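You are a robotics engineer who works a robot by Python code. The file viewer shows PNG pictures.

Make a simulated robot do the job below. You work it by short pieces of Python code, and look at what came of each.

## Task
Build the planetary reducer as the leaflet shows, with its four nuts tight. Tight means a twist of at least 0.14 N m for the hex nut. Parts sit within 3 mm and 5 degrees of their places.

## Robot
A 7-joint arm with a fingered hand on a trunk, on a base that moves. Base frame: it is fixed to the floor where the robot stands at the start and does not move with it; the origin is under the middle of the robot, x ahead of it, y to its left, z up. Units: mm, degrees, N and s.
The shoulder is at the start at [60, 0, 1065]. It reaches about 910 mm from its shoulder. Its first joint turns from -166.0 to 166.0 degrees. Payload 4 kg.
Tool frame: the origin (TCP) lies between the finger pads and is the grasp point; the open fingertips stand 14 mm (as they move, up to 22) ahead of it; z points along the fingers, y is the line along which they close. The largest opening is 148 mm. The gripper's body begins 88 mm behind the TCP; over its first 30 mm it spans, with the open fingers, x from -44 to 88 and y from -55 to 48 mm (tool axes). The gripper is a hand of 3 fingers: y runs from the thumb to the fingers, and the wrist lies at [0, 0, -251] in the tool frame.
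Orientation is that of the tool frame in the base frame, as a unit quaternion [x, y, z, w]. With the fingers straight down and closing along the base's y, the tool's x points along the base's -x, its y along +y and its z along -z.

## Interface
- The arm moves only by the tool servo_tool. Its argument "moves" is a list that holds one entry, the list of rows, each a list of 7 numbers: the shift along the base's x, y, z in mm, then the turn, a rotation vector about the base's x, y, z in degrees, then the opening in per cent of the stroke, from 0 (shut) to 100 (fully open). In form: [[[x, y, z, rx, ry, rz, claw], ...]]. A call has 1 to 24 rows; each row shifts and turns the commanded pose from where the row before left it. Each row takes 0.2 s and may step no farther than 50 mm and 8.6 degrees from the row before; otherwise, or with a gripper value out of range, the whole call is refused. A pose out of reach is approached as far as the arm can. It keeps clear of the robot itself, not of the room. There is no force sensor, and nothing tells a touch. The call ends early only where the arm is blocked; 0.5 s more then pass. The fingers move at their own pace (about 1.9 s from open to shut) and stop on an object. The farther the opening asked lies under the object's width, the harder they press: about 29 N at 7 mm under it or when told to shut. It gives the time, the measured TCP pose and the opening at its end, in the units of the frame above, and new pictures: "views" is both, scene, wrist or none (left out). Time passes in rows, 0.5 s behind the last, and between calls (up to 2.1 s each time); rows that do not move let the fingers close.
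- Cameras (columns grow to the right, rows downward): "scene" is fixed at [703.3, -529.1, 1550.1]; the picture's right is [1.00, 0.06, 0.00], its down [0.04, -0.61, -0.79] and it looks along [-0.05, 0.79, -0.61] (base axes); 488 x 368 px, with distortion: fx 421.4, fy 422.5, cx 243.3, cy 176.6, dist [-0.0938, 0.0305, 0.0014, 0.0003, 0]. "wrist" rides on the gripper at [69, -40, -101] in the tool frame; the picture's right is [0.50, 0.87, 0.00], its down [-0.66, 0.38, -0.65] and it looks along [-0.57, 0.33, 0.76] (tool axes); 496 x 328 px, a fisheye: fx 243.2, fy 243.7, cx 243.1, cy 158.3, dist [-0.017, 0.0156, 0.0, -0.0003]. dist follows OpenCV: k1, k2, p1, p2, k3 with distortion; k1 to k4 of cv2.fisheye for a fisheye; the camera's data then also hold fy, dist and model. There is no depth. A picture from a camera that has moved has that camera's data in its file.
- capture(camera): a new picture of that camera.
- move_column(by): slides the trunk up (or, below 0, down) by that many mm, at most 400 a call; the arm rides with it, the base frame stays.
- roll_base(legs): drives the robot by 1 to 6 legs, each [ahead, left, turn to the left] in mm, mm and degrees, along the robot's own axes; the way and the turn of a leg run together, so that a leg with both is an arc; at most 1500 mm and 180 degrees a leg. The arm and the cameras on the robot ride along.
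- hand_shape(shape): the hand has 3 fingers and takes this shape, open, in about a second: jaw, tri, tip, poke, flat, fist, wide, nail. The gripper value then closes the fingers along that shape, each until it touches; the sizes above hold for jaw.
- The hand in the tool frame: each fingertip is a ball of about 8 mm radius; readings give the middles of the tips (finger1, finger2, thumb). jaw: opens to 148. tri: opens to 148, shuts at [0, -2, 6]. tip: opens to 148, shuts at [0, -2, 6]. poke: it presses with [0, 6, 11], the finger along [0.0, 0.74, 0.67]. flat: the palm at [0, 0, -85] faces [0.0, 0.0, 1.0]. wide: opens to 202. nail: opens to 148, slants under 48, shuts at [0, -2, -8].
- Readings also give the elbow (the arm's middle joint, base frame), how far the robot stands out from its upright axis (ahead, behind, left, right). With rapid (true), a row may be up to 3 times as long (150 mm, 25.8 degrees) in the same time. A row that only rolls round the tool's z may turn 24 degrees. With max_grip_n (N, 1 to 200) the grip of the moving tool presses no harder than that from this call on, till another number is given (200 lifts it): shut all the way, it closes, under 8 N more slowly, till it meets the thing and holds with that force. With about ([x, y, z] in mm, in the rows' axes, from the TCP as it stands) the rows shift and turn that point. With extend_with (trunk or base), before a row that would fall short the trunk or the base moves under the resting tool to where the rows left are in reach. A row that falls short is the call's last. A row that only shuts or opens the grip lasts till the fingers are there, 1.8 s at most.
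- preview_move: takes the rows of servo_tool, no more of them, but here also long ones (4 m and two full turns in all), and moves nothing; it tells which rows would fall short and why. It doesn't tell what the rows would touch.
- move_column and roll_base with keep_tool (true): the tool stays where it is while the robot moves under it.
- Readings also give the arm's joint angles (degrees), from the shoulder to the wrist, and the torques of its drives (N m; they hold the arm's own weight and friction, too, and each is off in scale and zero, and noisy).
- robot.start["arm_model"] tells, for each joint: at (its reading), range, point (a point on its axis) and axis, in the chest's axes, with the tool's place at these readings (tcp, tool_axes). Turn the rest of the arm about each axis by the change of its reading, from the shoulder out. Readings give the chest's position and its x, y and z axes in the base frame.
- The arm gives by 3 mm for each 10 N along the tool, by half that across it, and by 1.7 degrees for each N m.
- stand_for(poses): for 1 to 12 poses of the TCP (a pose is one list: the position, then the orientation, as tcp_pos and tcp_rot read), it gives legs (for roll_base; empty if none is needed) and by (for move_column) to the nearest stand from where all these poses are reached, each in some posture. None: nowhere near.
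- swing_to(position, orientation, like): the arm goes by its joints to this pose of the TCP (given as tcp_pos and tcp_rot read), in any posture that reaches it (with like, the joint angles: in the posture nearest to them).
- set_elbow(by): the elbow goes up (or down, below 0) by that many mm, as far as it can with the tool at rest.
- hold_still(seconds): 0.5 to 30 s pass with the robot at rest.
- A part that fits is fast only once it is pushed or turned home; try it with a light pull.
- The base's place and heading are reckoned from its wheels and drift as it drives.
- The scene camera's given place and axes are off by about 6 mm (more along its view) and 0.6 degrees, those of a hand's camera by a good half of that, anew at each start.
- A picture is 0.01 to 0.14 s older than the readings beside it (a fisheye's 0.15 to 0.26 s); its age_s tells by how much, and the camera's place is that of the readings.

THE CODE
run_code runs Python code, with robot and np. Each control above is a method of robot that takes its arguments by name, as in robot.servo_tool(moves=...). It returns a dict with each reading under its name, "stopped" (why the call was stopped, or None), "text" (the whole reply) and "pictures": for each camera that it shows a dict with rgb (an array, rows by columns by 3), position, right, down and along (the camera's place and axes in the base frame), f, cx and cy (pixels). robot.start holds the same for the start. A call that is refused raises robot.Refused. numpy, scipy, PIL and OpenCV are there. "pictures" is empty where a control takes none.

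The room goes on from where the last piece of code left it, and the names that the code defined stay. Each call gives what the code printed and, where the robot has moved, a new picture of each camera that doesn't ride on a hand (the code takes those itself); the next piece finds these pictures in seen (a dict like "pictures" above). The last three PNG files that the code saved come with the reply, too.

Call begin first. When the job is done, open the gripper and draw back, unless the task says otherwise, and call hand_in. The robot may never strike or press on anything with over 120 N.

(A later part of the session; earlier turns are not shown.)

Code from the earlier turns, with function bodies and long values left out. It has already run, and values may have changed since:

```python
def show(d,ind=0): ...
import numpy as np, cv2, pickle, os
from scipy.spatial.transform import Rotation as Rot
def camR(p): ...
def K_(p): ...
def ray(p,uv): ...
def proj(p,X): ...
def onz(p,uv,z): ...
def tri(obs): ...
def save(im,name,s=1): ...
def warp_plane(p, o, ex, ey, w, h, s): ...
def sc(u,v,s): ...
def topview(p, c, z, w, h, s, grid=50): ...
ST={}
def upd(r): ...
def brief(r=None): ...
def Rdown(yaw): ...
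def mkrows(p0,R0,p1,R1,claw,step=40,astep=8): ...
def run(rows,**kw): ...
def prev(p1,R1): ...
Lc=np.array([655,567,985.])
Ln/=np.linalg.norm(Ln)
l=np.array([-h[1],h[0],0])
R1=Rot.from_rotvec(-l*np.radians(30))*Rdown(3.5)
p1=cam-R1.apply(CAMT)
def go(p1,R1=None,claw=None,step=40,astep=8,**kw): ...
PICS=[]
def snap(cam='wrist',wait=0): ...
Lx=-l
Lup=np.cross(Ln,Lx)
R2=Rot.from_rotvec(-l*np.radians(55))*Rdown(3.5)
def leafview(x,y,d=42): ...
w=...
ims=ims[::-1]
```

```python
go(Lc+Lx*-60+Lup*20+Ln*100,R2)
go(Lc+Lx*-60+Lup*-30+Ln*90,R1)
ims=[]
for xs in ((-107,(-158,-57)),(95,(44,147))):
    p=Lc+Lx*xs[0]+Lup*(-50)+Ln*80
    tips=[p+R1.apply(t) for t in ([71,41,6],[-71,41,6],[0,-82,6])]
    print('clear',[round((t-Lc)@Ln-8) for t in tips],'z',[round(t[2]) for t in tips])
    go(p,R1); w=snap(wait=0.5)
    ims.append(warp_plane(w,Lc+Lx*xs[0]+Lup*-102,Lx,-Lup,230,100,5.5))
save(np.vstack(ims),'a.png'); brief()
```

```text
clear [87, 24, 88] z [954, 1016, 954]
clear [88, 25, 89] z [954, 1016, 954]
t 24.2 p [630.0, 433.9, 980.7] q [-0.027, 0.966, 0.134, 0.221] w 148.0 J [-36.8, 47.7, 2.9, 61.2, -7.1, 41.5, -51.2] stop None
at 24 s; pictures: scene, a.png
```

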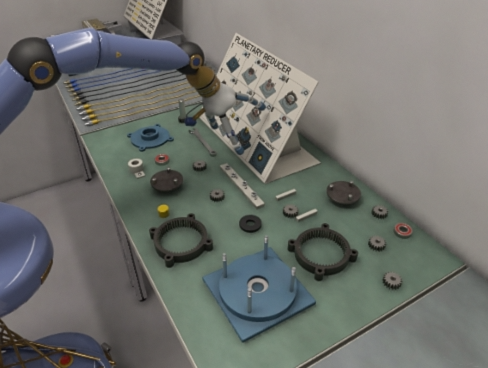

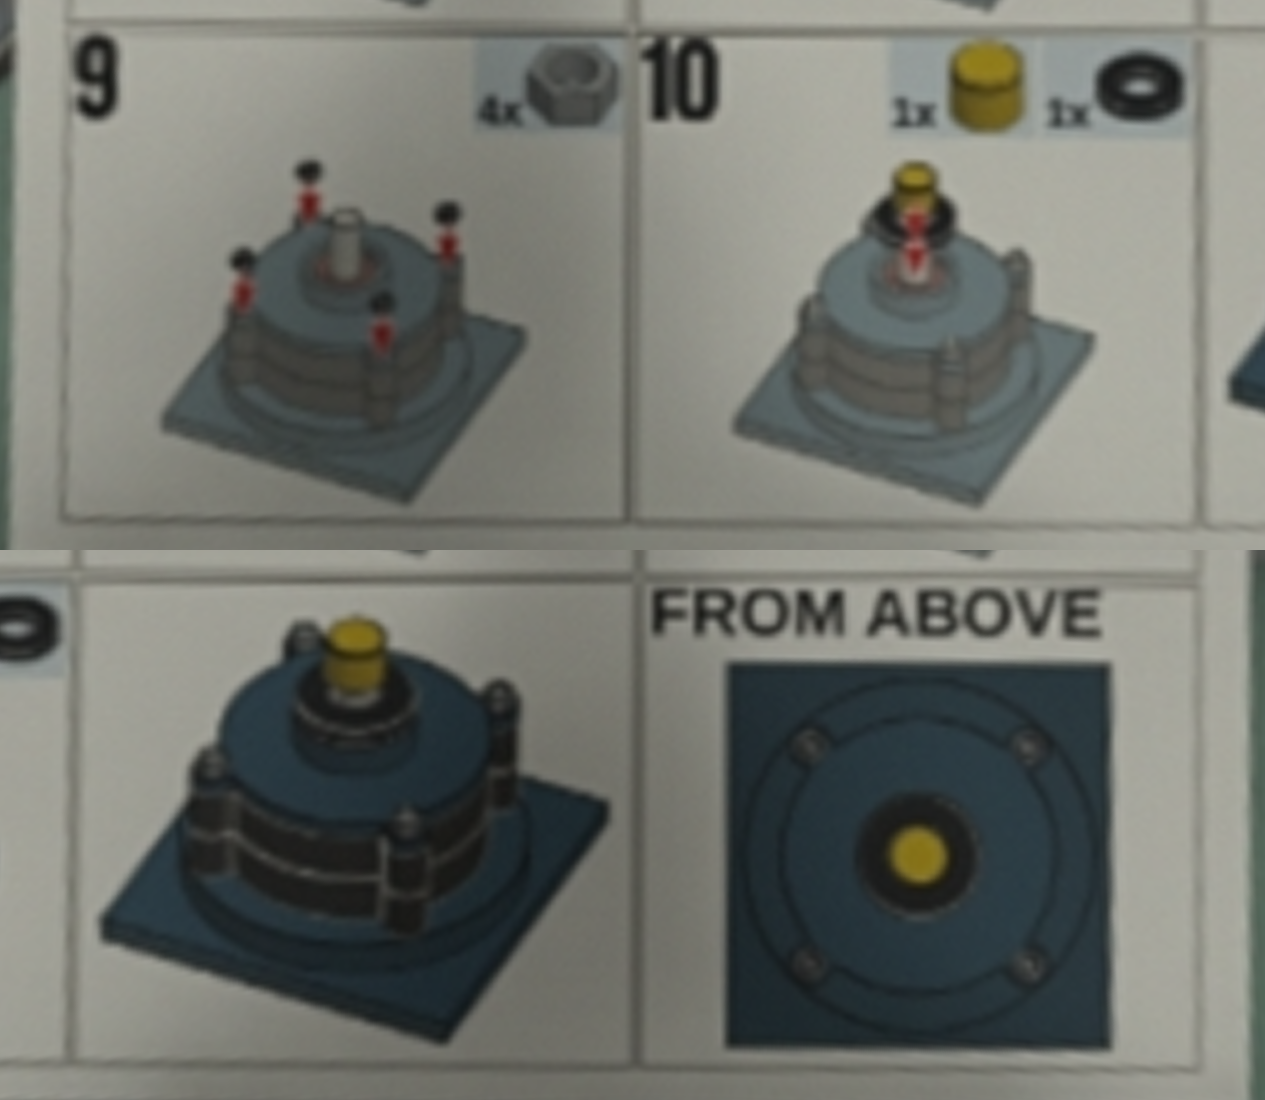

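```python
go([560,330,1080],R1)
go([520,250,1080],Rdown(3.5)); brief()
def grip(c,**kw):
    ST['claw']=c
    return upd(robot.servo_tool(moves=[[[0,0,0,0,0,0,float(c)]]],**kw))
ims=[]
for sh in ('jaw','tri','tip','nail'):
    r=upd(robot.hand_shape(shape=sh)); print(sh,r['gripper_width'],r['fingertips'])
    row=[]
    for c in (85,60,40,25,15,8,0):
        r=grip(c); print('  ',c,r['gripper_width'],r['fingertips'],r['clock'])
        if c in (25,8): row.append(snap()['rgb'])
    ims.append(np.vstack(row))
save(np.hstack(ims),'a.png')
r=upd(robot.hand_shape(shape='jaw')); ST['claw']=100; brief()
```

```text
t 26.8 p [521.4, 249.3, 1081.6] q [-0.03, 1.0, 0.002, 0.0] w 148.0 J [-26.0, 29.8, 3.7, 68.0, -1.7, 82.1, -64.0] stop None
jaw 148.0 [[70.7, 41.5, 5.9], [-70.9, 41.1, 6.0], [0.3, -82.1, 5.8]]
   85 122.1 [[55.1, 32.1, 7.4], [-54.6, 32.2, 8.5], [0.5, -67.0, 6.7]] 29.0
   60 88.1 [[43.3, 25.5, 6.1], [-43.6, 24.6, 6.0], [0.3, -53.5, 6.4]] 30.3
   40 58.8 [[31.9, 19.0, 6.0], [-30.8, 18.9, 5.9], [-0.6, -36.8, 6.4]] 31.6
   25 35.8 [[22.1, 13.2, 5.5], [-22.3, 12.7, 5.8], [0.4, -25.6, 5.5]] 32.9
   15 19.8 [[7.5, 2.2, 0.6], [-6.7, 1.9, 1.3], [0.2, -11.6, 2.5]] 34.0
   8 11.5 [[9.8, 5.4, 4.9], [-9.5, 5.5, 5.7], [0.3, -12.4, 6.1]] 34.8
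   0 0.0 [[5.2, 4.1, 5.9], [-5.9, 4.0, 6.0], [-0.7, -5.6, 5.5]] 35.9
tri 139.2 [[64.6, 36.7, 8.8], [-63.6, 36.5, 8.4], [1.0, -79.2, 7.3]]
   85 122.6 [[59.2, 34.1, 6.8], [-58.7, 33.8, 7.0], [0.4, -69.8, 5.8]] 38.0
   60 89.4 [[45.2, 25.7, 6.4], [-45.7, 25.4, 6.3], [0.3, -53.0, 5.9]] 39.4
   40 58.9 [[31.7, 19.2, 6.5], [-32.4, 18.5, 5.9], [0.0, -37.8, 5.9]] 40.5
   25 36.3 [[21.8, 11.8, 5.4], [-21.5, 12.5, 4.8], [0.4, -25.6, 5.9]] 41.6
   15 21.7 [[9.2, 4.2, 2.6], [-10.3, 6.1, 2.2], [-0.1, -12.7, 3.3]] 42.7
   8 14.3 [[7.8, 4.8, 3.9], [-9.2, 5.7, 3.8], [0.4, -11.8, 4.0]] 43.8
   0 0.0 [[5.2, 2.7, 6.5], [-5.2, 3.4, 6.5], [0.2, -6.6, 5.8]] 44.9
tip 139.1 [[67.2, 39.0, 7.4], [-67.1, 38.8, 7.7], [1.3, -76.4, 7.9]]
   85 121.7 [[61.1, 35.2, 6.2], [-60.0, 34.9, 5.8], [0.6, -70.7, 6.1]] 47.4
   60 89.0 [[45.6, 26.1, 6.4], [-45.0, 26.3, 6.8], [0.2, -52.4, 6.1]] 48.9
   40 55.2 [[30.5, 17.7, 5.9], [-30.5, 17.6, 6.0], [0.3, -35.3, 5.7]] 50.2
   25 35.9 [[22.4, 12.2, 5.7], [-22.2, 12.0, 6.3], [0.1, -26.2, 5.6]] 51.4
   15 20.3 [[7.0, 3.5, 0.9], [-7.0, 2.8, 1.3], [0.3, -10.7, 2.2]] 52.5
   8 12.2 [[11.6, 6.2, 4.8], [-11.0, 5.9, 5.7], [0.3, -13.9, 5.9]] 53.8
   0 0.0 [[5.5, 4.2, 6.4], [-6.8, 4.9, 5.6], [-0.2, -6.6, 5.8]] 54.7
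nail 136.5 [[64.7, 36.9, 9.2], [-64.8, 37.2, 9.6], [-0.6, -78.7, 7.5]]
   85 120.9 [[55.4, 32.4, 8.7], [-56.5, 32.7, 7.4], [0.6, -68.0, 7.3]] 56.8
   60 85.6 [[44.2, 25.5, 6.4], [-43.9, 24.7, 5.1], [-0.4, -52.3, 6.6]] 58.3
   40 60.3 [[26.7, 16.0, -2.3], [-26.9, 14.5, -2.0], [0.3, -33.9, -1.6]] 59.4
   25 36.8 [[21.8, 12.6, -8.1], [-22.6, 13.2, -8.3], [0.1, -27.0, -8.0]] 61.0
   15 20.3 [[11.2, 6.1, -12.9], [-11.1, 6.3, -12.5], [0.3, -16.0, -10.4]] 62.2
   8 11.0 [[12.0, 6.8, -9.1], [-12.8, 6.5, -8.0], [0.3, -12.6, -8.0]] 63.4
   0 0.1 [[5.8, 4.2, -7.6], [-5.1, 3.3, -7.1], [-0.2, -6.0, -7.9]] 64.5
t 65.4 p [521.5, 249.1, 1081.6] q [-0.03, 1.0, 0.002, 0.0] w 143.8 J [-26.0, 29.8, 3.7, 67.9, -1.7, 82.2, -64.0] stop None
at 65 s; pictures: scene, a.png
```

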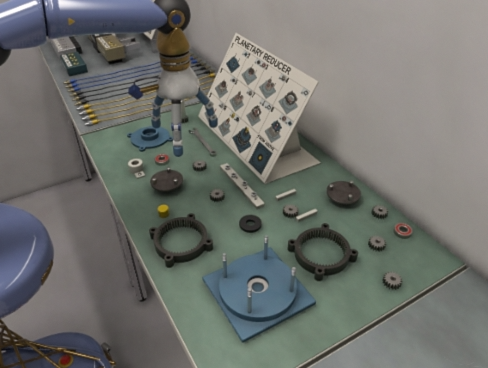

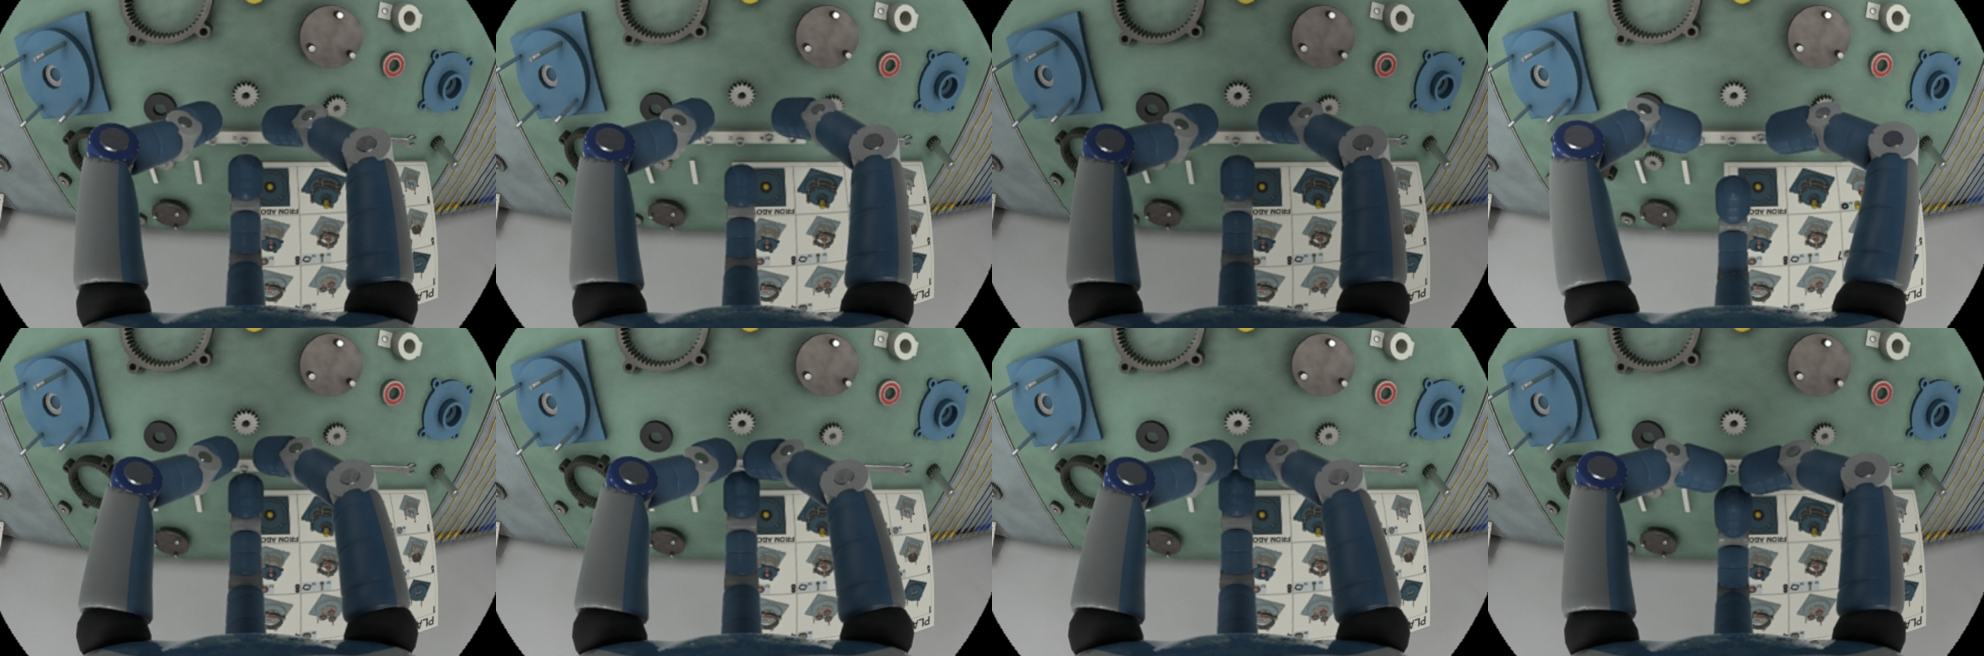

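```python
def tipsum(r=None):
    r=r or ST['r']; t=np.array(r['fingertips']); return 'w %.1f r %s z %s'%(r['gripper_width'],np.round(np.hypot(t[:,0],t[:,1]),1),t[:,2])
def hold(s): return upd(robot.hold_still(seconds=s))
hold(1); print(tipsum())
for c in (40,25,15,10):
    grip(c); print(c,tipsum())
    for i in range(3): hold(0.5); print('     ',tipsum())
def gslow(c,dc=2,**kw):
    c0=ST['claw']; n=int(max(1,np.ceil(abs(c-c0)/dc))); ST['claw']=c
    return run([[0,0,0,0,0,0,float(c0+(c-c0)*(i+1)/n)] for i in range(n)],**kw)
grip(30); hold(1); print(tipsum())
gslow(15,2.5); print(tipsum(),ST['r']['clock']); hold(0.5); print(tipsum())
print(ST['r']['text'])
```

```text
w 146.4 r [80.5 81.6 81.5] z [6.4 6.1 6.3]
40 w 59.1 r [37.5 36.3 37.4] z [5.2 6.3 6.4]
      w 59.2 r [37.5 37.9 37.4] z [5.8 5.8 6.4]
      w 59.2 r [37.5 37.9 37.4] z [5.8 5.8 6.4]
      w 59.2 r [37.5 37.9 37.4] z [5.8 5.8 6.4]
25 w 36.9 r [23.6 24.  25.2] z [5.5 4.9 4.5]
      w 37.5 r [26.8 25.8 26.2] z [5.8 4.3 6.2]
      w 37.5 r [26.8 25.8 26.2] z [5.8 4.3 6.2]
      w 37.5 r [26.8 25.8 26.2] z [5.8 4.3 6.2]
15 w 21.7 r [15.6 14.9 16. ] z [3.7 3.9 5. ]
      w 22.5 r [19.1 19.1 19.5] z [5.8 5.6 6.3]
      w 22.5 r [19.6 19.1 19.5] z [5.6 5.6 6.3]
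      w 22.5 r [19.6 19.1 19.5] z [5.6 5.6 6.3]
10 w 13.6 r [13.4 12.8 13.9] z [5.2 5.6 5.6]
      w 14.9 r [14.8 15.2 14.9] z [5.2 5.7 5.5]
      w 14.9 r [14.8 15.2 14.9] z [5.2 5.7 5.5]
      w 14.9 r [14.8 15.2 14.9] z [5.2 5.7 5.5]
w 44.0 r [29.9 30.2 30.7] z [6.2 5.9 6.2]
w 23.6 r [17.3 17.5 18.8] z [4.8 5.6 4.4] 82.8
w 23.1 r [19.6 18.6 20. ] z [5.1 5.3 6.5]
clock: 83.3
tcp_pos: [521.5, 249.2, 1081.6]
tcp_rot: [-0.03, 1.0, 0.002, 0.0]
gripper_width: 23.1
shape: jaw
fingertips: [[16.9, 9.9, 5.1], [-15.9, 9.7, 5.3], [0.0, -20.0, 6.5]]
joint angles: [-26.0, 29.8, 3.7, 67.9, -1.7, 82.2, -64.0]
joint torques: [0.29, -14.8, -0.23, -6.45, -0.03, 0.06, 0.0]
elbow: [235.8, 91.2, 1338.5]
trunk travel left (down, up): [-500.0, 90.0]
robot x, y, heading: [0.2, -2.5, 0.0]
stands out: [578.0, 285.0, 341.0, 261.0]
chest position: [-0.1, 0.5, 1065.4]
chest axes: [[1.0, 0.0, -0.0001], [0.0, 1.0, -0.0001], [0.0001, 0.0001, 1.0]]
at 83 s; pictures: scene
```

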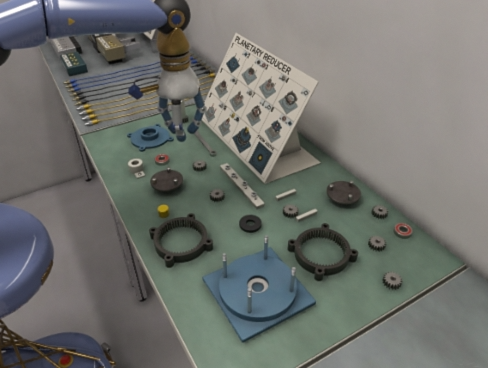

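```python
grip(100)
def look(target,z,yaw,tilt=0,wait=0.5,off=0):
    R=Rdown(yaw)
    go([target[0],target[1],z],R); return snap(wait=wait)
go([400,380,1000],Rdown(3.5))
a=look((400,420),940,3.5)
b=look((400,560),960,3.5)
c=look((560,400),940,3.5)
d=look((600,250),940,3.5)
save(np.vstack([np.hstack([a['rgb'][::-1,::-1],b['rgb'][::-1,::-1]]),np.hstack([c['rgb'][::-1,::-1],d['rgb'][::-1,::-1]])]),'a.png',1.8); brief()
for p in ([1040,195,865],[700,0,900]):
    print(robot.stand_for(poses=[p+list(Rdown(3.5).as_quat())])['text'])
```

```text
t 94.3 p [599.8, 248.4, 944.4] q [-0.031, 1.0, 0.0, 0.004] w 147.0 J [-20.7, 48.4, 8.3, 60.3, -6.8, 71.4, -65.1] stop None
legs: [[450.0, 75.0, 0.0], [0.0, 0.0, 60.0]]
by: -200.0
legs: [[150.0, 0.0, 0.0]]
by: 0.0
at 94 s; pictures: scene, a.png
```

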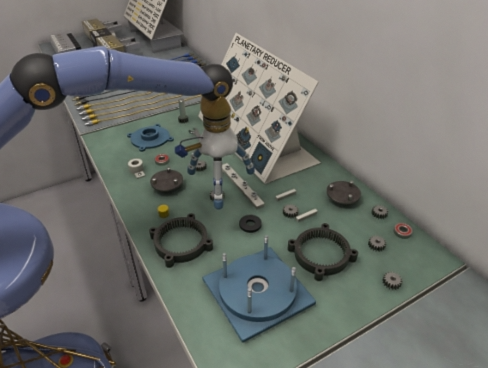

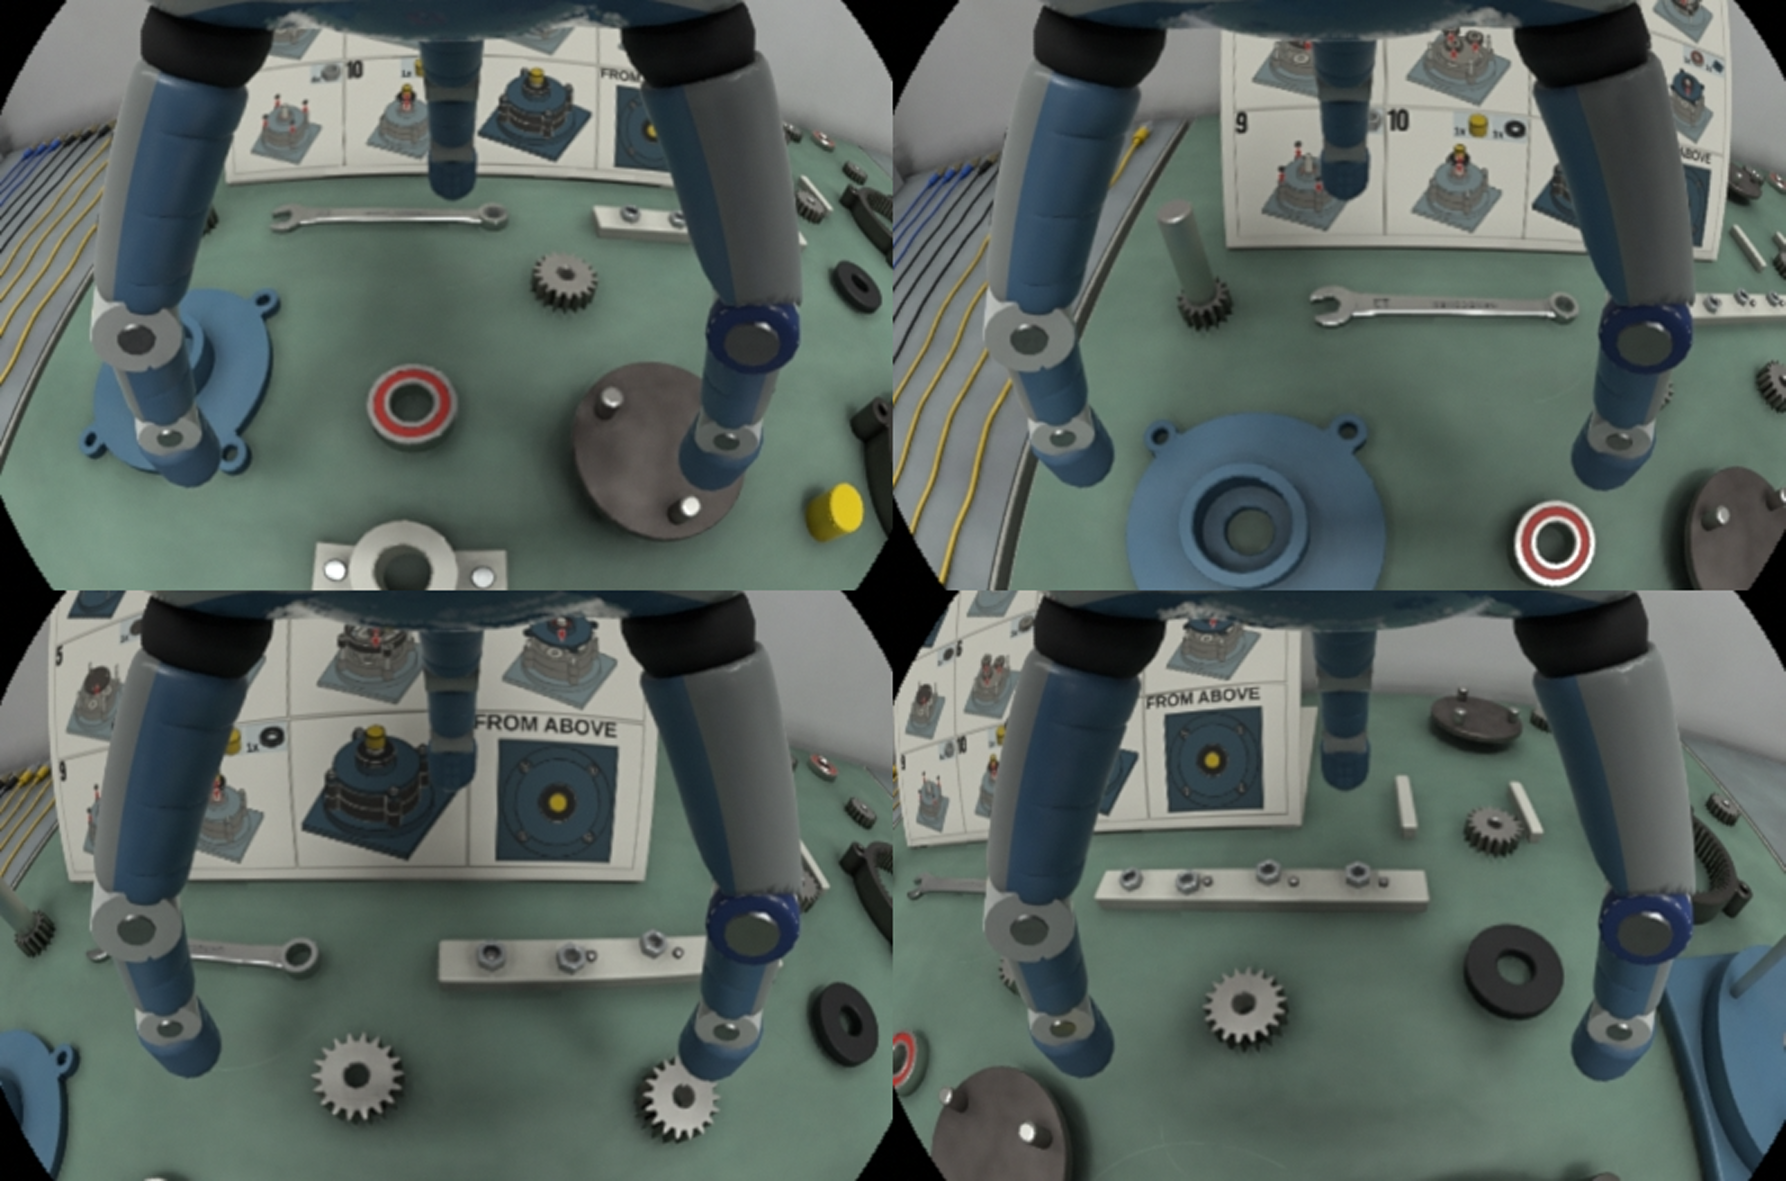

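```python
def mv(d,rv=(0,0,0),n=1,**kw):
    row=[float(x)/n for x in list(d)+list(rv)]+[float(ST['claw'])]
    return run([row]*n,**kw)
for q in PICS[-4:]: print(q['tcp'],q['Rt'].as_quat().round(4))
def pp(tag):
    r=ST['r']; print(tag,r['tcp_pos'],r['tcp_rot'],r['chest position'],r['joint torques'],r['clock'])
pp('now')
mv([0,0,0]);pp('zero')
mv([0,0,10]);pp('+10z')
hold(1);pp('hold')
mv([0,0,-10]);pp('-10z')
mv([0,0,-1]);pp('-1z')
mv([0,0,-1]);pp('-1z')
mv([0,0,1]);pp('+1z')
mv([0,0,1]);pp('+1z')
for d in ([.5,0,0],[.5,0,0],[-.5,0,0],[-.5,0,0],[0,.5,0],[0,.5,0],[0,-.5,0],[0,-.5,0]):
    mv(d);pp(d)
mv([-100,0,0],n=4);pp('-100x');hold(1);pp('hold')
mv([100,0,0],n=4);pp('+100x');hold(1);pp('hold')
```

```text
[401.5 419.4 941.7] [-0.03  1.   -0.    0.  ]
[397.6 552.9 956.3] [-0.03  1.    0.   -0.  ]
[561.4 400.9 940.7] [-0.03  1.   -0.   -0.  ]
[599.8 248.4 944.4] [-0.03  1.    0.    0.  ]
now [599.8, 248.4, 944.4] [-0.031, 1.0, 0.0, 0.004] [-0.0, 0.5, 1065.4] [0.29, -18.28, 0.37, -6.66, -0.02, 0.1, 0.04] 94.3
zero [599.8, 248.5, 944.5] [-0.031, 1.0, 0.0, 0.004] [-0.1, 0.5, 1065.4] [0.25, -18.07, 0.43, -6.7, -0.02, 0.05, -0.01] 94.5
+10z [601.3, 248.9, 952.2] [-0.031, 1.0, 0.0, 0.004] [-0.0, 0.6, 1065.4] [0.93, -18.93, 0.4, -6.22, -0.05, 0.09, -0.03] 95.1
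hold [601.3, 248.5, 952.1] [-0.031, 1.0, 0.0, 0.004] [-0.1, 0.5, 1065.4] [0.45, -18.32, 0.34, -6.46, -0.05, 0.04, 0.02] 96.1
-10z [600.9, 249.5, 941.1] [-0.031, 1.0, -0.001, 0.003] [-0.0, 0.6, 1065.4] [0.22, -18.77, 0.29, -6.14, -0.05, -0.02, 0.03] 96.7
-1z [600.3, 249.4, 940.7] [-0.03, 1.0, -0.001, 0.003] [-0.1, 0.6, 1065.4] [0.51, -18.51, 0.4, -6.29, -0.04, -0.03, 0.0] 97.1
-1z [600.0, 249.7, 938.5] [-0.03, 1.0, -0.001, 0.003] [-0.0, 0.6, 1065.4] [0.34, -18.32, 0.32, -6.23, -0.03, -0.02, 0.02] 97.5
+1z [600.0, 249.7, 938.6] [-0.03, 1.0, -0.001, 0.003] [-0.1, 0.5, 1065.4] [0.28, -18.52, 0.37, -6.31, -0.03, 0.02, 0.01] 97.8
+1z [600.7, 249.3, 939.3] [-0.03, 1.0, -0.001, 0.003] [-0.2, 0.5, 1065.4] [0.26, -18.55, 0.35, -6.22, -0.04, 0.03, 0.01] 98.4
[0.5, 0, 0] [600.8, 249.3, 939.3] [-0.03, 1.0, -0.001, 0.003] [-0.1, 0.5, 1065.4] [0.27, -17.81, 0.39, -6.57, -0.04, 0.06, 0.0] 98.7
[0.5, 0, 0] [602.2, 250.5, 941.0] [-0.03, 1.0, -0.001, 0.003] [-0.0, 0.6, 1065.4] [0.28, -18.17, 0.33, -6.57, -0.06, 0.1, -0.01] 99.1
[-0.5, 0, 0] [601.4, 249.4, 941.5] [-0.03, 1.0, -0.001, 0.003] [-0.1, 0.5, 1065.4] [0.55, -18.65, 0.39, -6.58, -0.03, 0.1, -0.01] 99.5
[-0.5, 0, 0] [600.7, 250.1, 940.1] [-0.03, 1.0, -0.001, 0.003] [-0.1, 0.7, 1065.0] [0.19, -18.75, 0.04, -6.7, -0.04, 0.1, -0.02] 100.2
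[0, 0.5, 0] [599.7, 249.1, 940.4] [-0.03, 1.0, -0.001, 0.003] [-0.1, 0.5, 1065.0] [0.38, -18.58, 0.35, -6.19, -0.05, -0.01, 0.03] 100.7
[0, 0.5, 0] [600.6, 250.2, 939.6] [-0.03, 1.0, -0.001, 0.003] [-0.0, 0.6, 1065.0] [0.29, -18.08, 0.15, -6.68, -0.07, 0.06, 0.05] 101.2
[0, -0.5, 0] [600.6, 250.1, 939.7] [-0.03, 1.0, -0.001, 0.003] [-0.1, 0.6, 1065.0] [0.43, -18.65, 0.2, -6.2, -0.04, 0.02, 0.0] 101.5
[0, -0.5, 0] [599.8, 249.8, 938.6] [-0.03, 1.0, -0.001, 0.003] [-0.1, 0.5, 1065.0] [0.56, -18.69, 0.23, -6.24, 0.0, -0.01, 0.0] 101.9
-100x [503.0, 249.8, 940.9] [-0.03, 1.0, -0.001, 0.004] [0.1, 0.6, 1065.0] [0.66, -14.82, 0.35, -6.09, 0.07, 0.1, -0.03] 103.2
hold [502.7, 249.8, 940.8] [-0.03, 1.0, -0.001, 0.003] [-0.1, 0.5, 1065.0] [0.45, -15.04, 0.18, -5.97, -0.06, 0.06, 0.01] 104.2
+100x [602.6, 252.5, 938.4] [-0.03, 1.0, -0.001, 0.001] [-0.3, 0.5, 1065.0] [0.01, -18.4, -0.04, -6.42, -0.11, 0.06, 0.06] 105.4
hold [602.4, 252.7, 938.3] [-0.03, 1.0, 0.0, 0.003] [-0.1, 0.5, 1065.0] [0.33, -18.52, 0.16, -6.5, -0.03, 0.05, 0.0] 106.4
at 106 s; pictures: scene
```

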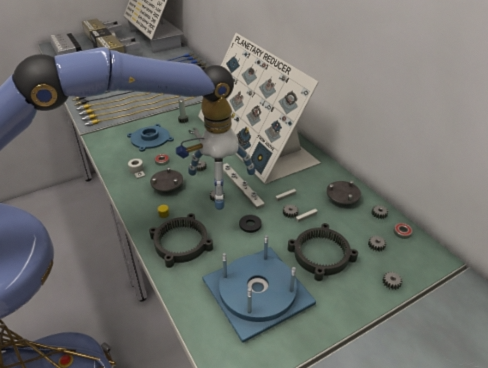

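```python
mv([-140,-20,30],n=5); hold(0.5)
base=np.array([460,230,970.]); cum=np.zeros(3)
def t(d,n=1,z=0):
    global cum
    cum=cum+np.array(d,float)
    rows=[[float(x)/n for x in d]+[0,0,0,100.]]*n+[[0,0,0,0,0,0,100.]]*z
    t0=ST['r']['clock']; r=run(rows); print(d,n,z,'err',ST['p']-base-cum,'rot',(ST['R']*Rdown(3.5).inv()).as_rotvec(degrees=True),'dt %.1f'%(r['clock']-t0))
t([0,0,0]);t([0,0,0],1,8);t([0,0,0],1,8)
t([30,0,0],1);t([0,0,0],1,8);t([-30,0,0],6,5);t([0,30,0],6,5);t([0,-30,0],6,5)
t([0,0,-20],10);t([0,0,20],10);t([0,0,-20],20);t([0,0,20],2,10)
for i in range(6): t([0,0,-2])
for i in range(6): t([0.5,0,0])
for i in range(6): t([0,0.5,0])
```

```text
[0, 0, 0] 1 0 err [ 2.  -0.9 -0.4] rot [-0.1  -0.35  0.05] dt 0.3
[0, 0, 0] 1 8 err [ 2.  -0.9 -0.4] rot [-0.1  -0.35  0.05] dt 1.9
[0, 0, 0] 1 8 err [ 2.  -0.9 -0.4] rot [-0.1  -0.35  0.05] dt 1.9
[30, 0, 0] 1 0 err [ 3.9  1.4 -1.2] rot [-0.1  -0.35 -0.06] dt 0.8
[0, 0, 0] 1 8 err [ 3.7  1.4 -1. ] rot [-0.1  -0.35 -0.06] dt 1.9
[-30, 0, 0] 6 5 err [ 0.5 -0.2  0.6] rot [-0.1  -0.35 -0.06] dt 2.3
[0, 30, 0] 6 5 err [ 1.4  0.1 -0.5] rot [-0.1  -0.35 -0.06] dt 2.3
[0, -30, 0] 6 5 err [ 0.   0.8 -0.2] rot [-0.1  -0.35 -0.06] dt 2.3
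[0, 0, -20] 10 0 err [ 0.1  0.2 -0.9] rot [-0.1  -0.35 -0.06] dt 2.3
[0, 0, 20] 10 0 err [ 1.  -1.2  1.1] rot [-0.1  -0.35 -0.06] dt 2.3
[0, 0, -20] 20 0 err [ 0.  -0.3  1.6] rot [-0.1  -0.35 -0.06] dt 4.3
[0, 0, 20] 2 10 err [-0.5  0.  -1.4] rot [-0.1  -0.35 -0.06] dt 2.5
[0, 0, -2] 1 0 err [-1.6  0.8 -1.5] rot [-0.1  -0.35 -0.06] dt 0.6
[0, 0, -2] 1 0 err [ 0.2 -0.4 -0.5] rot [-0.1  -0.35 -0.06] dt 0.5
[0, 0, -2] 1 0 err [0.1 0.4 0.8] rot [-0.1  -0.35 -0.06] dt 0.5
[0, 0, -2] 1 0 err [0.  0.7 0.6] rot [-0.1  -0.35 -0.06] dt 0.5
[0, 0, -2] 1 0 err [ 0.1 -0.9 -0.5] rot [-0.1  -0.35 -0.06] dt 0.5
[0, 0, -2] 1 0 err [-0.7 -0.3 -0.6] rot [-0.1  -0.35 -0.06] dt 0.5
[0.5, 0, 0] 1 0 err [ 0.3 -0.8 -0.7] rot [-0.1  -0.35 -0.06] dt 0.7
[0.5, 0, 0] 1 0 err [-0.2 -0.6 -1. ] rot [-0.1  -0.35 -0.06] dt 0.5
[0.5, 0, 0] 1 0 err [ 0.4 -1.   0.6] rot [-0.1  -0.35 -0.06] dt 0.5
[0.5, 0, 0] 1 0 err [-0.2 -1.   0.6] rot [-0.1  -0.35 -0.06] dt 0.3
[0.5, 0, 0] 1 0 err [-0.7  0.2  1.4] rot [-0.1  -0.35 -0.06] dt 0.4
[0.5, 0, 0] 1 0 err [-1.2  0.2  1.4] rot [-0.1  -0.35 -0.06] dt 0.3
[0, 0.5, 0] 1 0 err [ 0.2 -0.4 -0.7] rot [-0.1  -0.35 -0.06] dt 1.1
[0, 0.5, 0] 1 0 err [-0.2  0.3 -1.1] rot [-0.1  -0.35 -0.06] dt 0.4
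[0, 0.5, 0] 1 0 err [ 0.6  2.7 -0.6] rot [-0.1  -0.35 -0.06] dt 0.8
[0, 0.5, 0] 1 0 err [-0.5  1.6 -1.9] rot [-0.1  -0.35 -0.06] dt 0.6
[0, 0.5, 0] 1 0 err [-0.5  1.1 -1.8] rot [-0.1  -0.35 -0.06] dt 0.3
[0, 0.5, 0] 1 0 err [-0.1  0.9  0.2] rot [-0.1  -0.35 -0.06] dt 0.5
at 143 s; pictures: scene
```

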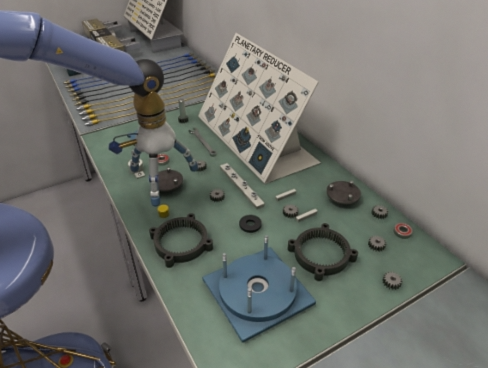

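```python
from scipy.optimize import least_squares
def gray(p): return cv2.cvtColor(p['rgb'],cv2.COLOR_RGB2GRAY)
ref=snap(wait=0.5); g0=gray(ref)
mask=np.zeros_like(g0); mask[5:170,150:345]=255
pts=cv2.goodFeaturesToTrack(g0,150,0.02,4,mask=mask)
X=onz(ref,pts[:,0],862)
def track(w):
    p1,st,er=cv2.calcOpticalFlowPyrLK(g0,gray(w),pts,None,winSize=(13,13),maxLevel=3)
    ok=st[:,0]==1
    def f(d):
        q=dict(ref); q['position']=ref['position']+d
        return (proj(q,X[ok])-p1[ok,0]).ravel()
    s=least_squares(f,np.zeros(3),loss='soft_l1',f_scale=0.2); return s.x,np.median(abs(s.fun))
c0=cum.copy(); print(len(pts))
for d in [[0,0,0]]+[[0.5,0,0]]*4+[[-0.5,0,0]]*4+[[0,0.5,0]]*4+[[0,-0.5,0]]*4+[[0,0,-1]]*3+[[0,0,1]]*3:
    cum=cum+d; mv(d); w=snap(wait=0.5); x,e=track(w)
    print('cmd',cum-c0,'vis',x,'read',ST['p']-ref['tcp'],'%.2f'%e)
save(ref['rgb'][::-1,::-1],'a.png',2)
```

```text
54
cmd [0. 0. 0.] vis [ 0.13  0.09 -0.34] read [0. 0. 0.] 0.40
cmd [0.5 0.  0. ] vis [ 1.1   0.14 -0.38] read [ 0.9  0.2 -0.9] 0.09
cmd [1. 0. 0.] vis [ 1.13  0.16 -0.4 ] read [ 0.9  0.2 -0.8] 0.08
cmd [1.5 0.  0. ] vis [ 1.16  0.17 -0.46] read [ 0.9  0.2 -0.8] 0.12
cmd [2. 0. 0.] vis [ 2.54 -0.43 -1.15] read [ 2.2 -0.4 -0.7] 0.34
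cmd [1.5 0.  0. ] vis [ 1.48 -0.42 -1.38] read [ 1.1 -0.9 -1.7] 0.19
cmd [1. 0. 0.] vis [ 1.52 -0.37 -1.5 ] read [ 1.1 -0.9 -1.7] 0.31
cmd [0.5 0.  0. ] vis [ 1.48 -0.39 -1.39] read [ 1.1 -0.9 -1.7] 0.25
cmd [0. 0. 0.] vis [ 0.41 -0.44 -1.51] read [ 1.1 -0.2 -2.1] 0.06
cmd [0.  0.5 0. ] vis [ 0.51  0.81 -0.92] read [ 0.3  0.4 -0.6] 0.35
cmd [0. 1. 0.] vis [ 0.39  0.83 -1.06] read [ 0.4  0.5 -0.9] 0.13
cmd [0.  1.5 0. ] vis [ 0.49  2.06 -1.48] read [ 1.1  2.9 -1.6] 0.21
cmd [0. 2. 0.] vis [ 0.48  2.07 -1.45] read [ 1.1  2.9 -1.6] 0.19
cmd [0.  1.5 0. ] vis [-0.52  0.98 -0.52] read [-0.7  1.  -0.4] 0.07
cmd [0. 1. 0.] vis [ 0.65  0.18 -0.95] read [ 0.7  0.2 -1.3] 0.10
cmd [0.  0.5 0. ] vis [ 0.91 -0.69 -1.4 ] read [ 0.1 -0.5 -1.2] 0.17
cmd [0. 0. 0.] vis [ 0.83 -1.66 -0.34] read [ 0.  -2.6 -1.3] 0.11
cmd [ 0.  0. -1.] vis [ 1.06 -1.45 -1.1 ] read [ 1.3 -1.4 -1.5] 0.26
cmd [ 0.  0. -2.] vis [ 0.99 -1.3  -2.36] read [-0.4 -1.1 -3.1] 0.08
cmd [ 0.  0. -3.] vis [ 1.27 -1.08 -4.6 ] read [ 0.7 -1.  -5.1] 0.11
cmd [ 0.  0. -2.] vis [ 0.87 -1.43 -3.51] read [ 0.7 -1.1 -2.9] 0.17
cmd [ 0.  0. -1.] vis [-0.26 -1.35 -2.41] read [ 0.3 -1.2 -2.8] 0.09
cmd [0. 0. 0.] vis [ 0.33 -0.68 -1.17] read [ 1.2 -0.5 -2.1] 0.08
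at 165 s; pictures: scene, a.png
```

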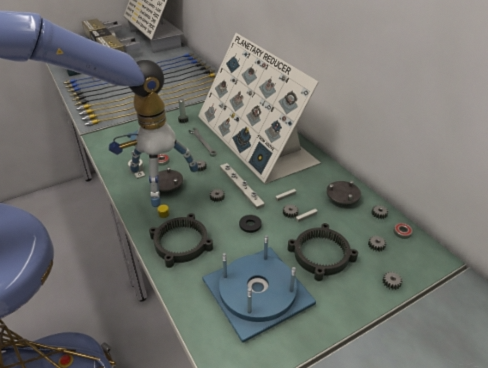

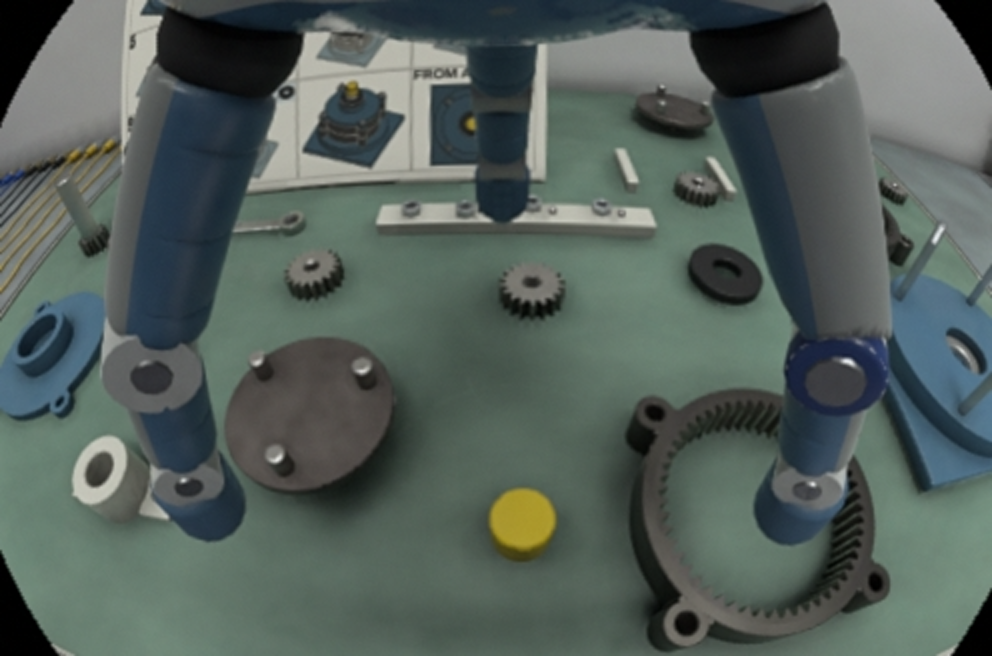

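```python
ST['cp']=base+cum; ST['cR']=Rdown(3.5)
def run(rows,**kw):
    for i in range(0,len(rows),24):
        ch=rows[i:i+24]
        r=upd(robot.servo_tool(moves=[ch],**kw))
        ab=kw.get('about')
        for w in ch:
            dR=Rot.from_rotvec(w[3:6],degrees=True)
            ST['cp']=ST['cp']+np.array(w[:3]); ST['cR']=dR*ST['cR']
        ST['claw']=ch[-1][6]
        if r['stopped']:
            print('STOPPED',r['stopped']); ST['cp']=ST['p'].copy(); ST['cR']=ST['R']; break
    return r
def go(p1=None,R1=None,claw=None,step=40,astep=8,**kw):
    if R1 is None: R1=ST['cR']
    if p1 is None: p1=ST['cp']
    if claw is not None: ST['claw']=claw
    r=run(mkrows(ST['cp'],ST['cR'],p1,R1,ST['claw'],step,astep),**kw)
    e=ST['p']-ST['cp']
    if np.linalg.norm(e)>4: print('  off by',e)
    return r
def yaw_of(R):
    x=R.apply([0,1,0]); return np.degrees(np.arctan2(x[1],x[0]))-90
ST['yaw']=3.5
def goy(p,yaw=None,claw=None,step=40,astep=8,**kw):
    # vertical tool, yaw unwrapped
    if yaw is None: yaw=ST['yaw']
    if p is None: p=ST['cp']
    y0=ST['yaw']; p0=ST['cp'].copy(); n=int(max(1,np.ceil(abs(yaw-y0)/170)))
    for i in range(n):
        r=go(p0+(np.array(p,float)-p0)*(i+1)/n,Rdown(y0+(yaw-y0)*(i+1)/n),claw,step,astep,**kw)
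    ST['yaw']=yaw; return r
CAL=[]
for p,y in [((520,230,945),63.5),((540,220,945),3.5),((540,210,945),-56.5),((520,200,945),-116.5),((520,200,945),-176.5),((500,230,1020),-176.5),((500,230,1020),-86.5),((530,230,1020),3.5),((530,230,1020),73.5)]:
    goy(p,y); CAL.append(snap(wait=0.5)); print(ST['p']-ST['cp'],(ST['R']*ST['cR'].inv()).as_rotvec(degrees=True),ST['r']['joint angles'][6])
def sheet(ps,n=3,flip=True):
    ims=[(p['rgb'][::-1,::-1] if flip else p['rgb']) for p in ps]
    while len(ims)%n: ims.append(np.zeros_like(ims[0]))
    return np.vstack([np.hstack(ims[i:i+n]) for i in range(0,len(ims),n)])
save(sheet(CAL),'a.png',1.2)
```

```text
[ 0.1  0.1 -1.3] [ 0.38 -0.17 -0.16] -117.7
[ 1.  -0.7 -2.7] [ 0.13 -0.45 -0.06] -65.6
[-1.2 -0.1 -1.3] [-0.05 -0.1  -0.06] -13.1
[ 0.2  1.9 -0.1] [0.01 0.41 0.  ] 40.9
[ 0.7  1.8 -0.5] [0.11 0.12 0.17] 94.0
[-0.7  2.8 -2.8] [0.11 0.12 0.17] 101.0
[ 1.4  1.2 -1.5] [-0.25  0.07 -0.1 ] 18.9
[ 0.1  1.8 -0.8] [ 0.    0.   -0.06] -66.8
[ 0.3  1.8 -1.2] [-0.09 -0.07 -0.17] -132.0
at 189 s; pictures: scene, a.png
```

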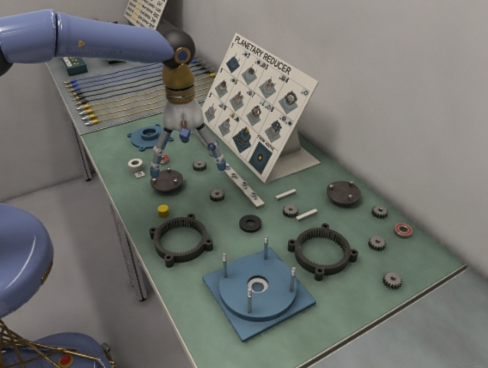

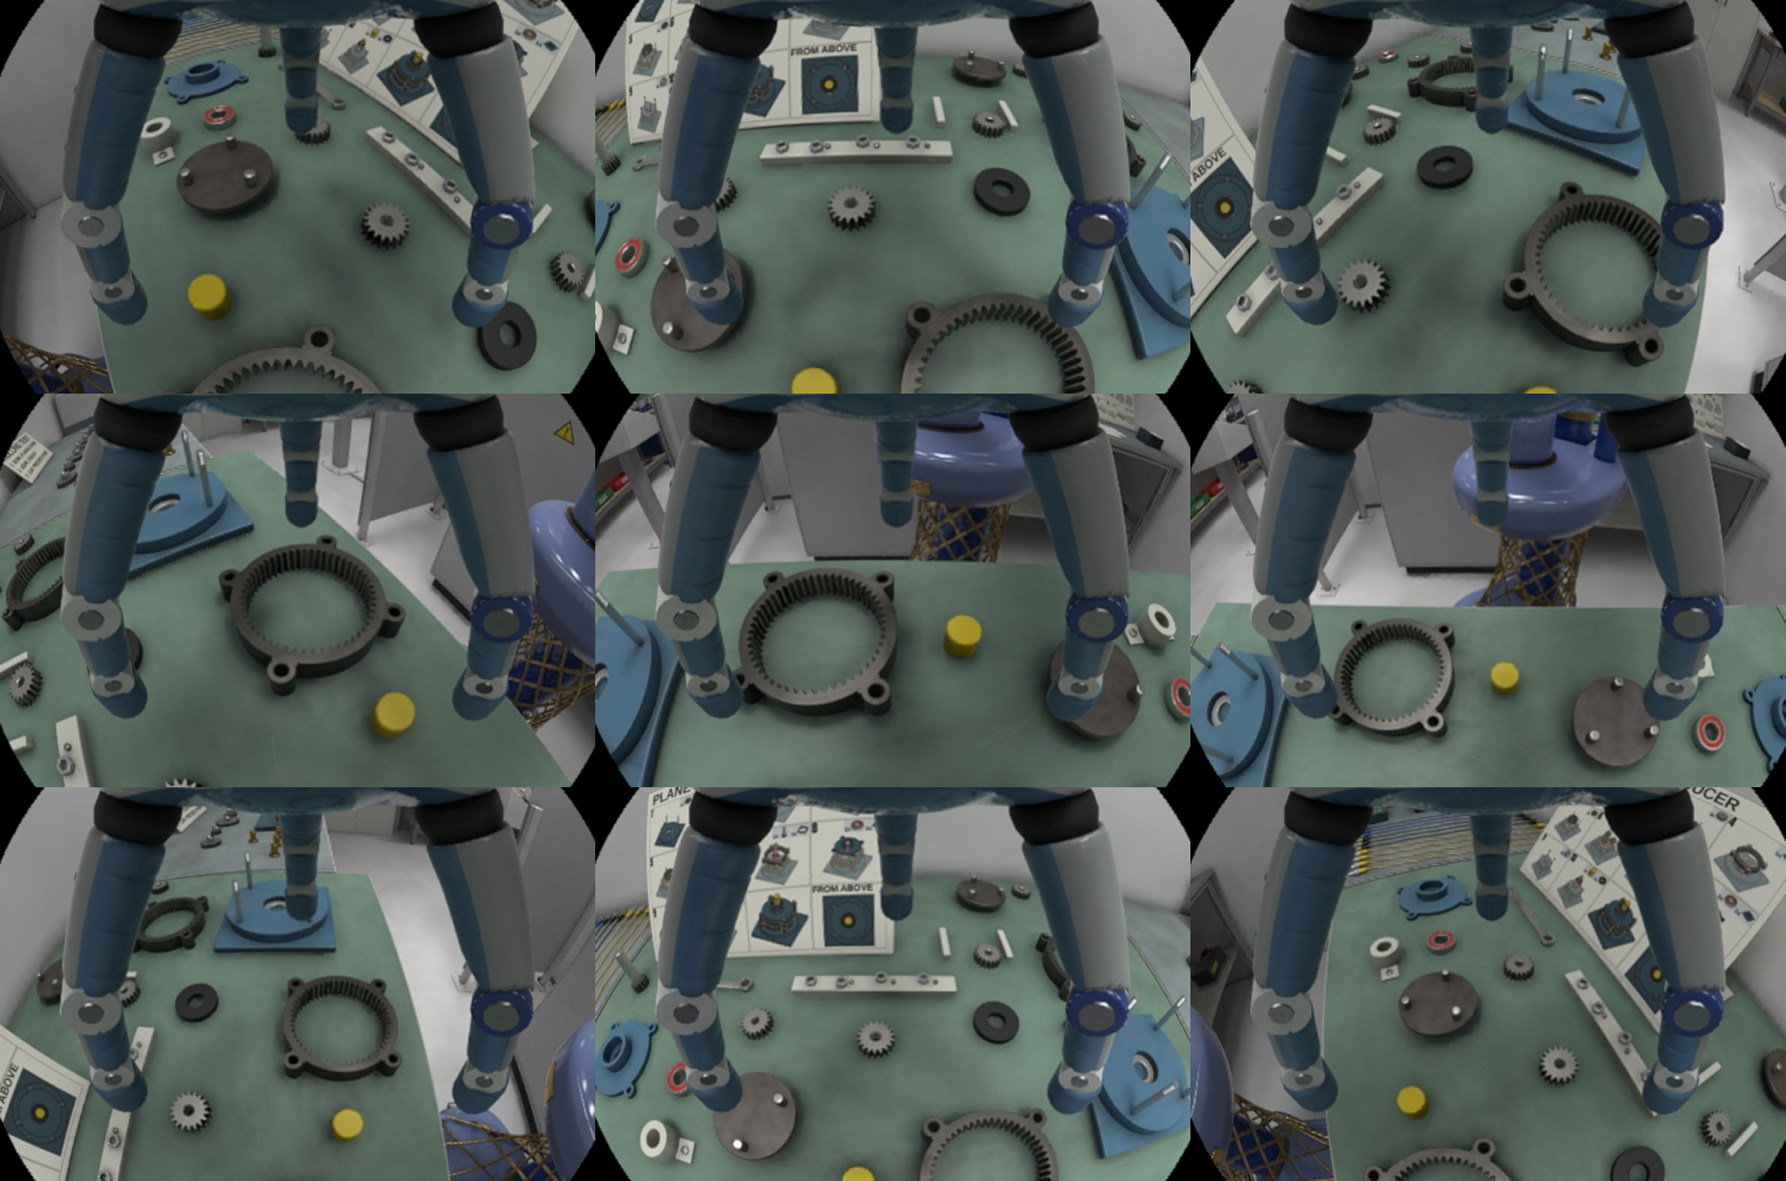

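```python
def sh2uv(U,V,s=1.2,n=3):
    x=(U+0.5)/s-0.5; y=(V+0.5)/s-0.5; c=int(x//496); r=int(y//328)
    return r*n+c,(495-(x-496*c),327-(y-328*r))
F={'cap':[(207,292),(394,711),(963,631),(1504,675),(347,1122),(1411,1100)],
'g':[(385,221),(851,204),(1361,285),(189,1110),(876,1037),(1559,1063)],
'seal':[(511,335),(1002,189),(1445,164),(196,1001),(996,1021)],
'lugA':[(319,339),(921,315),(1517,285),(281,670),(876,690),(1433,722),(294,1058),(934,1126)],
'lugB':[(1570,189),(227,578),(295,982)],
'lugC':[(326,540),(771,579),(1359,625),(380,983)],
'lugD':[(1651,346),(394,611),(885,579),(1445,628),(393,1058)],
'brg':[(220,115),(631,256),(1711,733),(1441,939)],
'pin1':[(230,139),(1652,730),(1445,973)],
'pin2':[(186,174),(669,329),(1617,682),(737,1144),(1405,1000)],
'pin3':[(251,177),(1593,735),(779,1099),(1456,1012)],
}
FX={}
for k,v in F.items():
    obs=[(CAL[i],uv) for i,uv in [sh2uv(*a) for a in v]]
    X,e=tri(obs); FX[k]=X; print(k,X,np.round(e,1))
# nominal hand-eye
def hecam(p,he,dp=np.zeros(6)):
    R0=camR(p); q=dict(p)
    R=Rot.from_rotvec(np.radians(dp[3:])).as_matrix()@R0@Rot.from_rotvec(np.radians(he[3:])).as_matrix()
    q['position']=np.array(p['position'])+R0@he[:3]+dp[:3]
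    q['right'],q['down'],q['along']=R.T
    return q
ks=list(F)
def res(x):
    he=x[:6]; out=[he[:3]/4,he[3:]/0.5]; dp=x[6:6+54].reshape(9,6); X=x[60:].reshape(-1,3)
    out+= [dp[:,:3].ravel()/0.5,dp[:,3:].ravel()/0.08]
    cams=[hecam(p,he,d) for p,d in zip(CAL,dp)]
    for k,Xk in zip(ks,X):
        for a in F[k]:
            i,uv=sh2uv(*a); out.append((proj(cams[i],Xk)-uv)/0.5)
    return np.concatenate(out)
s=least_squares(res,np.r_[np.zeros(60),np.array([FX[k] for k in ks]).ravel()],loss='soft_l1')
HE=s.x[:6]; print('HE',HE,np.sqrt(np.diag(np.linalg.inv(s.jac.T@s.jac)))[:6]); print(np.std(s.fun[60:])*0.5)
for k,X in zip(ks,s.x[60:].reshape(-1,3)): print(k,X); FX[k]=X
for p in CAL[:4]: print(p['Rt'].inv().apply(p['position']-p['tcp']), (p['Rt'].inv().as_matrix()@camR(p)).T.ravel().round(3))
```

```text
cap [459.66 220.46 865.44] [1.7 1.5 0.8 1.4 1.  2. ]
g [585.44 295.3  859.08] [1.2 0.8 2.2 1.7 0.5 1. ]
seal [679.6  193.64 855.2 ] [2.2 1.2 1.4 0.5 1.3]
lugA [534.72 195.6  868.82] [2.  3.8 1.7 1.  2.2 2.  1.9 1.3]
lugB [592.56 109.71 864.65] [1.  0.5 1.1]
lugC [505.81  54.56 866.54] [0.6 1.2 1.1 0.4]
lugD [452.36 142.88 870.36] [1.1 0.6 0.4 0.3 0.3]
brg [404.65 451.67 853.89] [0.7 1.  2.4 1.4]
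pin1 [444.11 368.78 877.91] [0.7 2.3 1.4]
pin2 [414.33 320.11 878.31] [0.7 2.1 3.4 1.8 1.3]
pin3 [473.27 319.87 876.45] [0.5 2.2 1.6 1.4]
HE [-1.94  1.63  1.21  0.21  0.15 -0.05] [0.8  2.96 3.35 0.19 0.32 0.37]
0.44913743786831856
cap [460.18 220.9  868.54]
g [585.77 294.41 860.38]
seal [677.97 193.53 857.47]
lugA [534.   195.77 872.32]
lugB [589.59 112.87 869.12]
lugC [505.26  56.91 869.  ]
lugD [452.85 144.6  874.49]
brg [405.86 449.91 855.09]
pin1 [444.74 368.18 879.52]
pin2 [415.47 319.87 879.28]
pin3 [474.06 318.92 878.57]
[ 68.23 -40.96 -98.5 ] [ 0.5   0.87 -0.   -0.66  0.38 -0.65 -0.56  0.33  0.76]
[  68.14  -38.56 -100.02] [ 0.5   0.86 -0.   -0.66  0.38 -0.65 -0.56  0.33  0.76]
[  68.45  -36.68 -100.06] [ 0.5   0.87 -0.   -0.66  0.38 -0.65 -0.57  0.33  0.76]
[ 69.24 -38.67 -98.76] [ 0.5   0.87 -0.   -0.66  0.38 -0.65 -0.57  0.33  0.76]
at 189 s; pictures: none, as the robot has not moved
```

```python
i0=ref['id']; A=[]
for w in PICS[i0+1:i0+24]:
    x,e=track(w); A.append(np.r_[x,w['position']-ref['position'],w['tcp']-ref['tcp']])
    print(x,w['position']-ref['position'],w['tcp']-ref['tcp'],Rot.from_matrix(camR(w)@camR(ref).T).as_rotvec(degrees=True),w['age_s'])
A=np.array(A); print(np.std(A[:,3:6]-A[:,:3],0),np.std(A[:,6:]-A[:,:3],0))
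print(np.array([p['Rt'].inv().apply(p['position']-p['tcp']) for p in PICS]).mean(0),np.array([p['Rt'].inv().apply(p['position']-p['tcp']) for p in PICS]).std(0))
```

```text
Traceback (most recent call last):
  File "code17", line 4, in <module>
    x,e=track(w); A.append(np.r_[x,w['position']-ref['position'],w['tcp']-ref['tcp']])
        ~~~~~^^^
  File "code14", line 14, in track
    s=least_squares(f,np.zeros(3),loss='soft_l1',f_scale=0.2); return s.x,np.median(abs(s.fun))
  File "code14", line 13, in f
    return (proj(q,X[ok])-p1[ok,0]).ravel()
                   ~^^^^
IndexError: boolean index did not match indexed array along axis 0; size of axis is 3 but size of corresponding boolean axis is 54
at 189 s; pictures: none, as the robot has not moved
```

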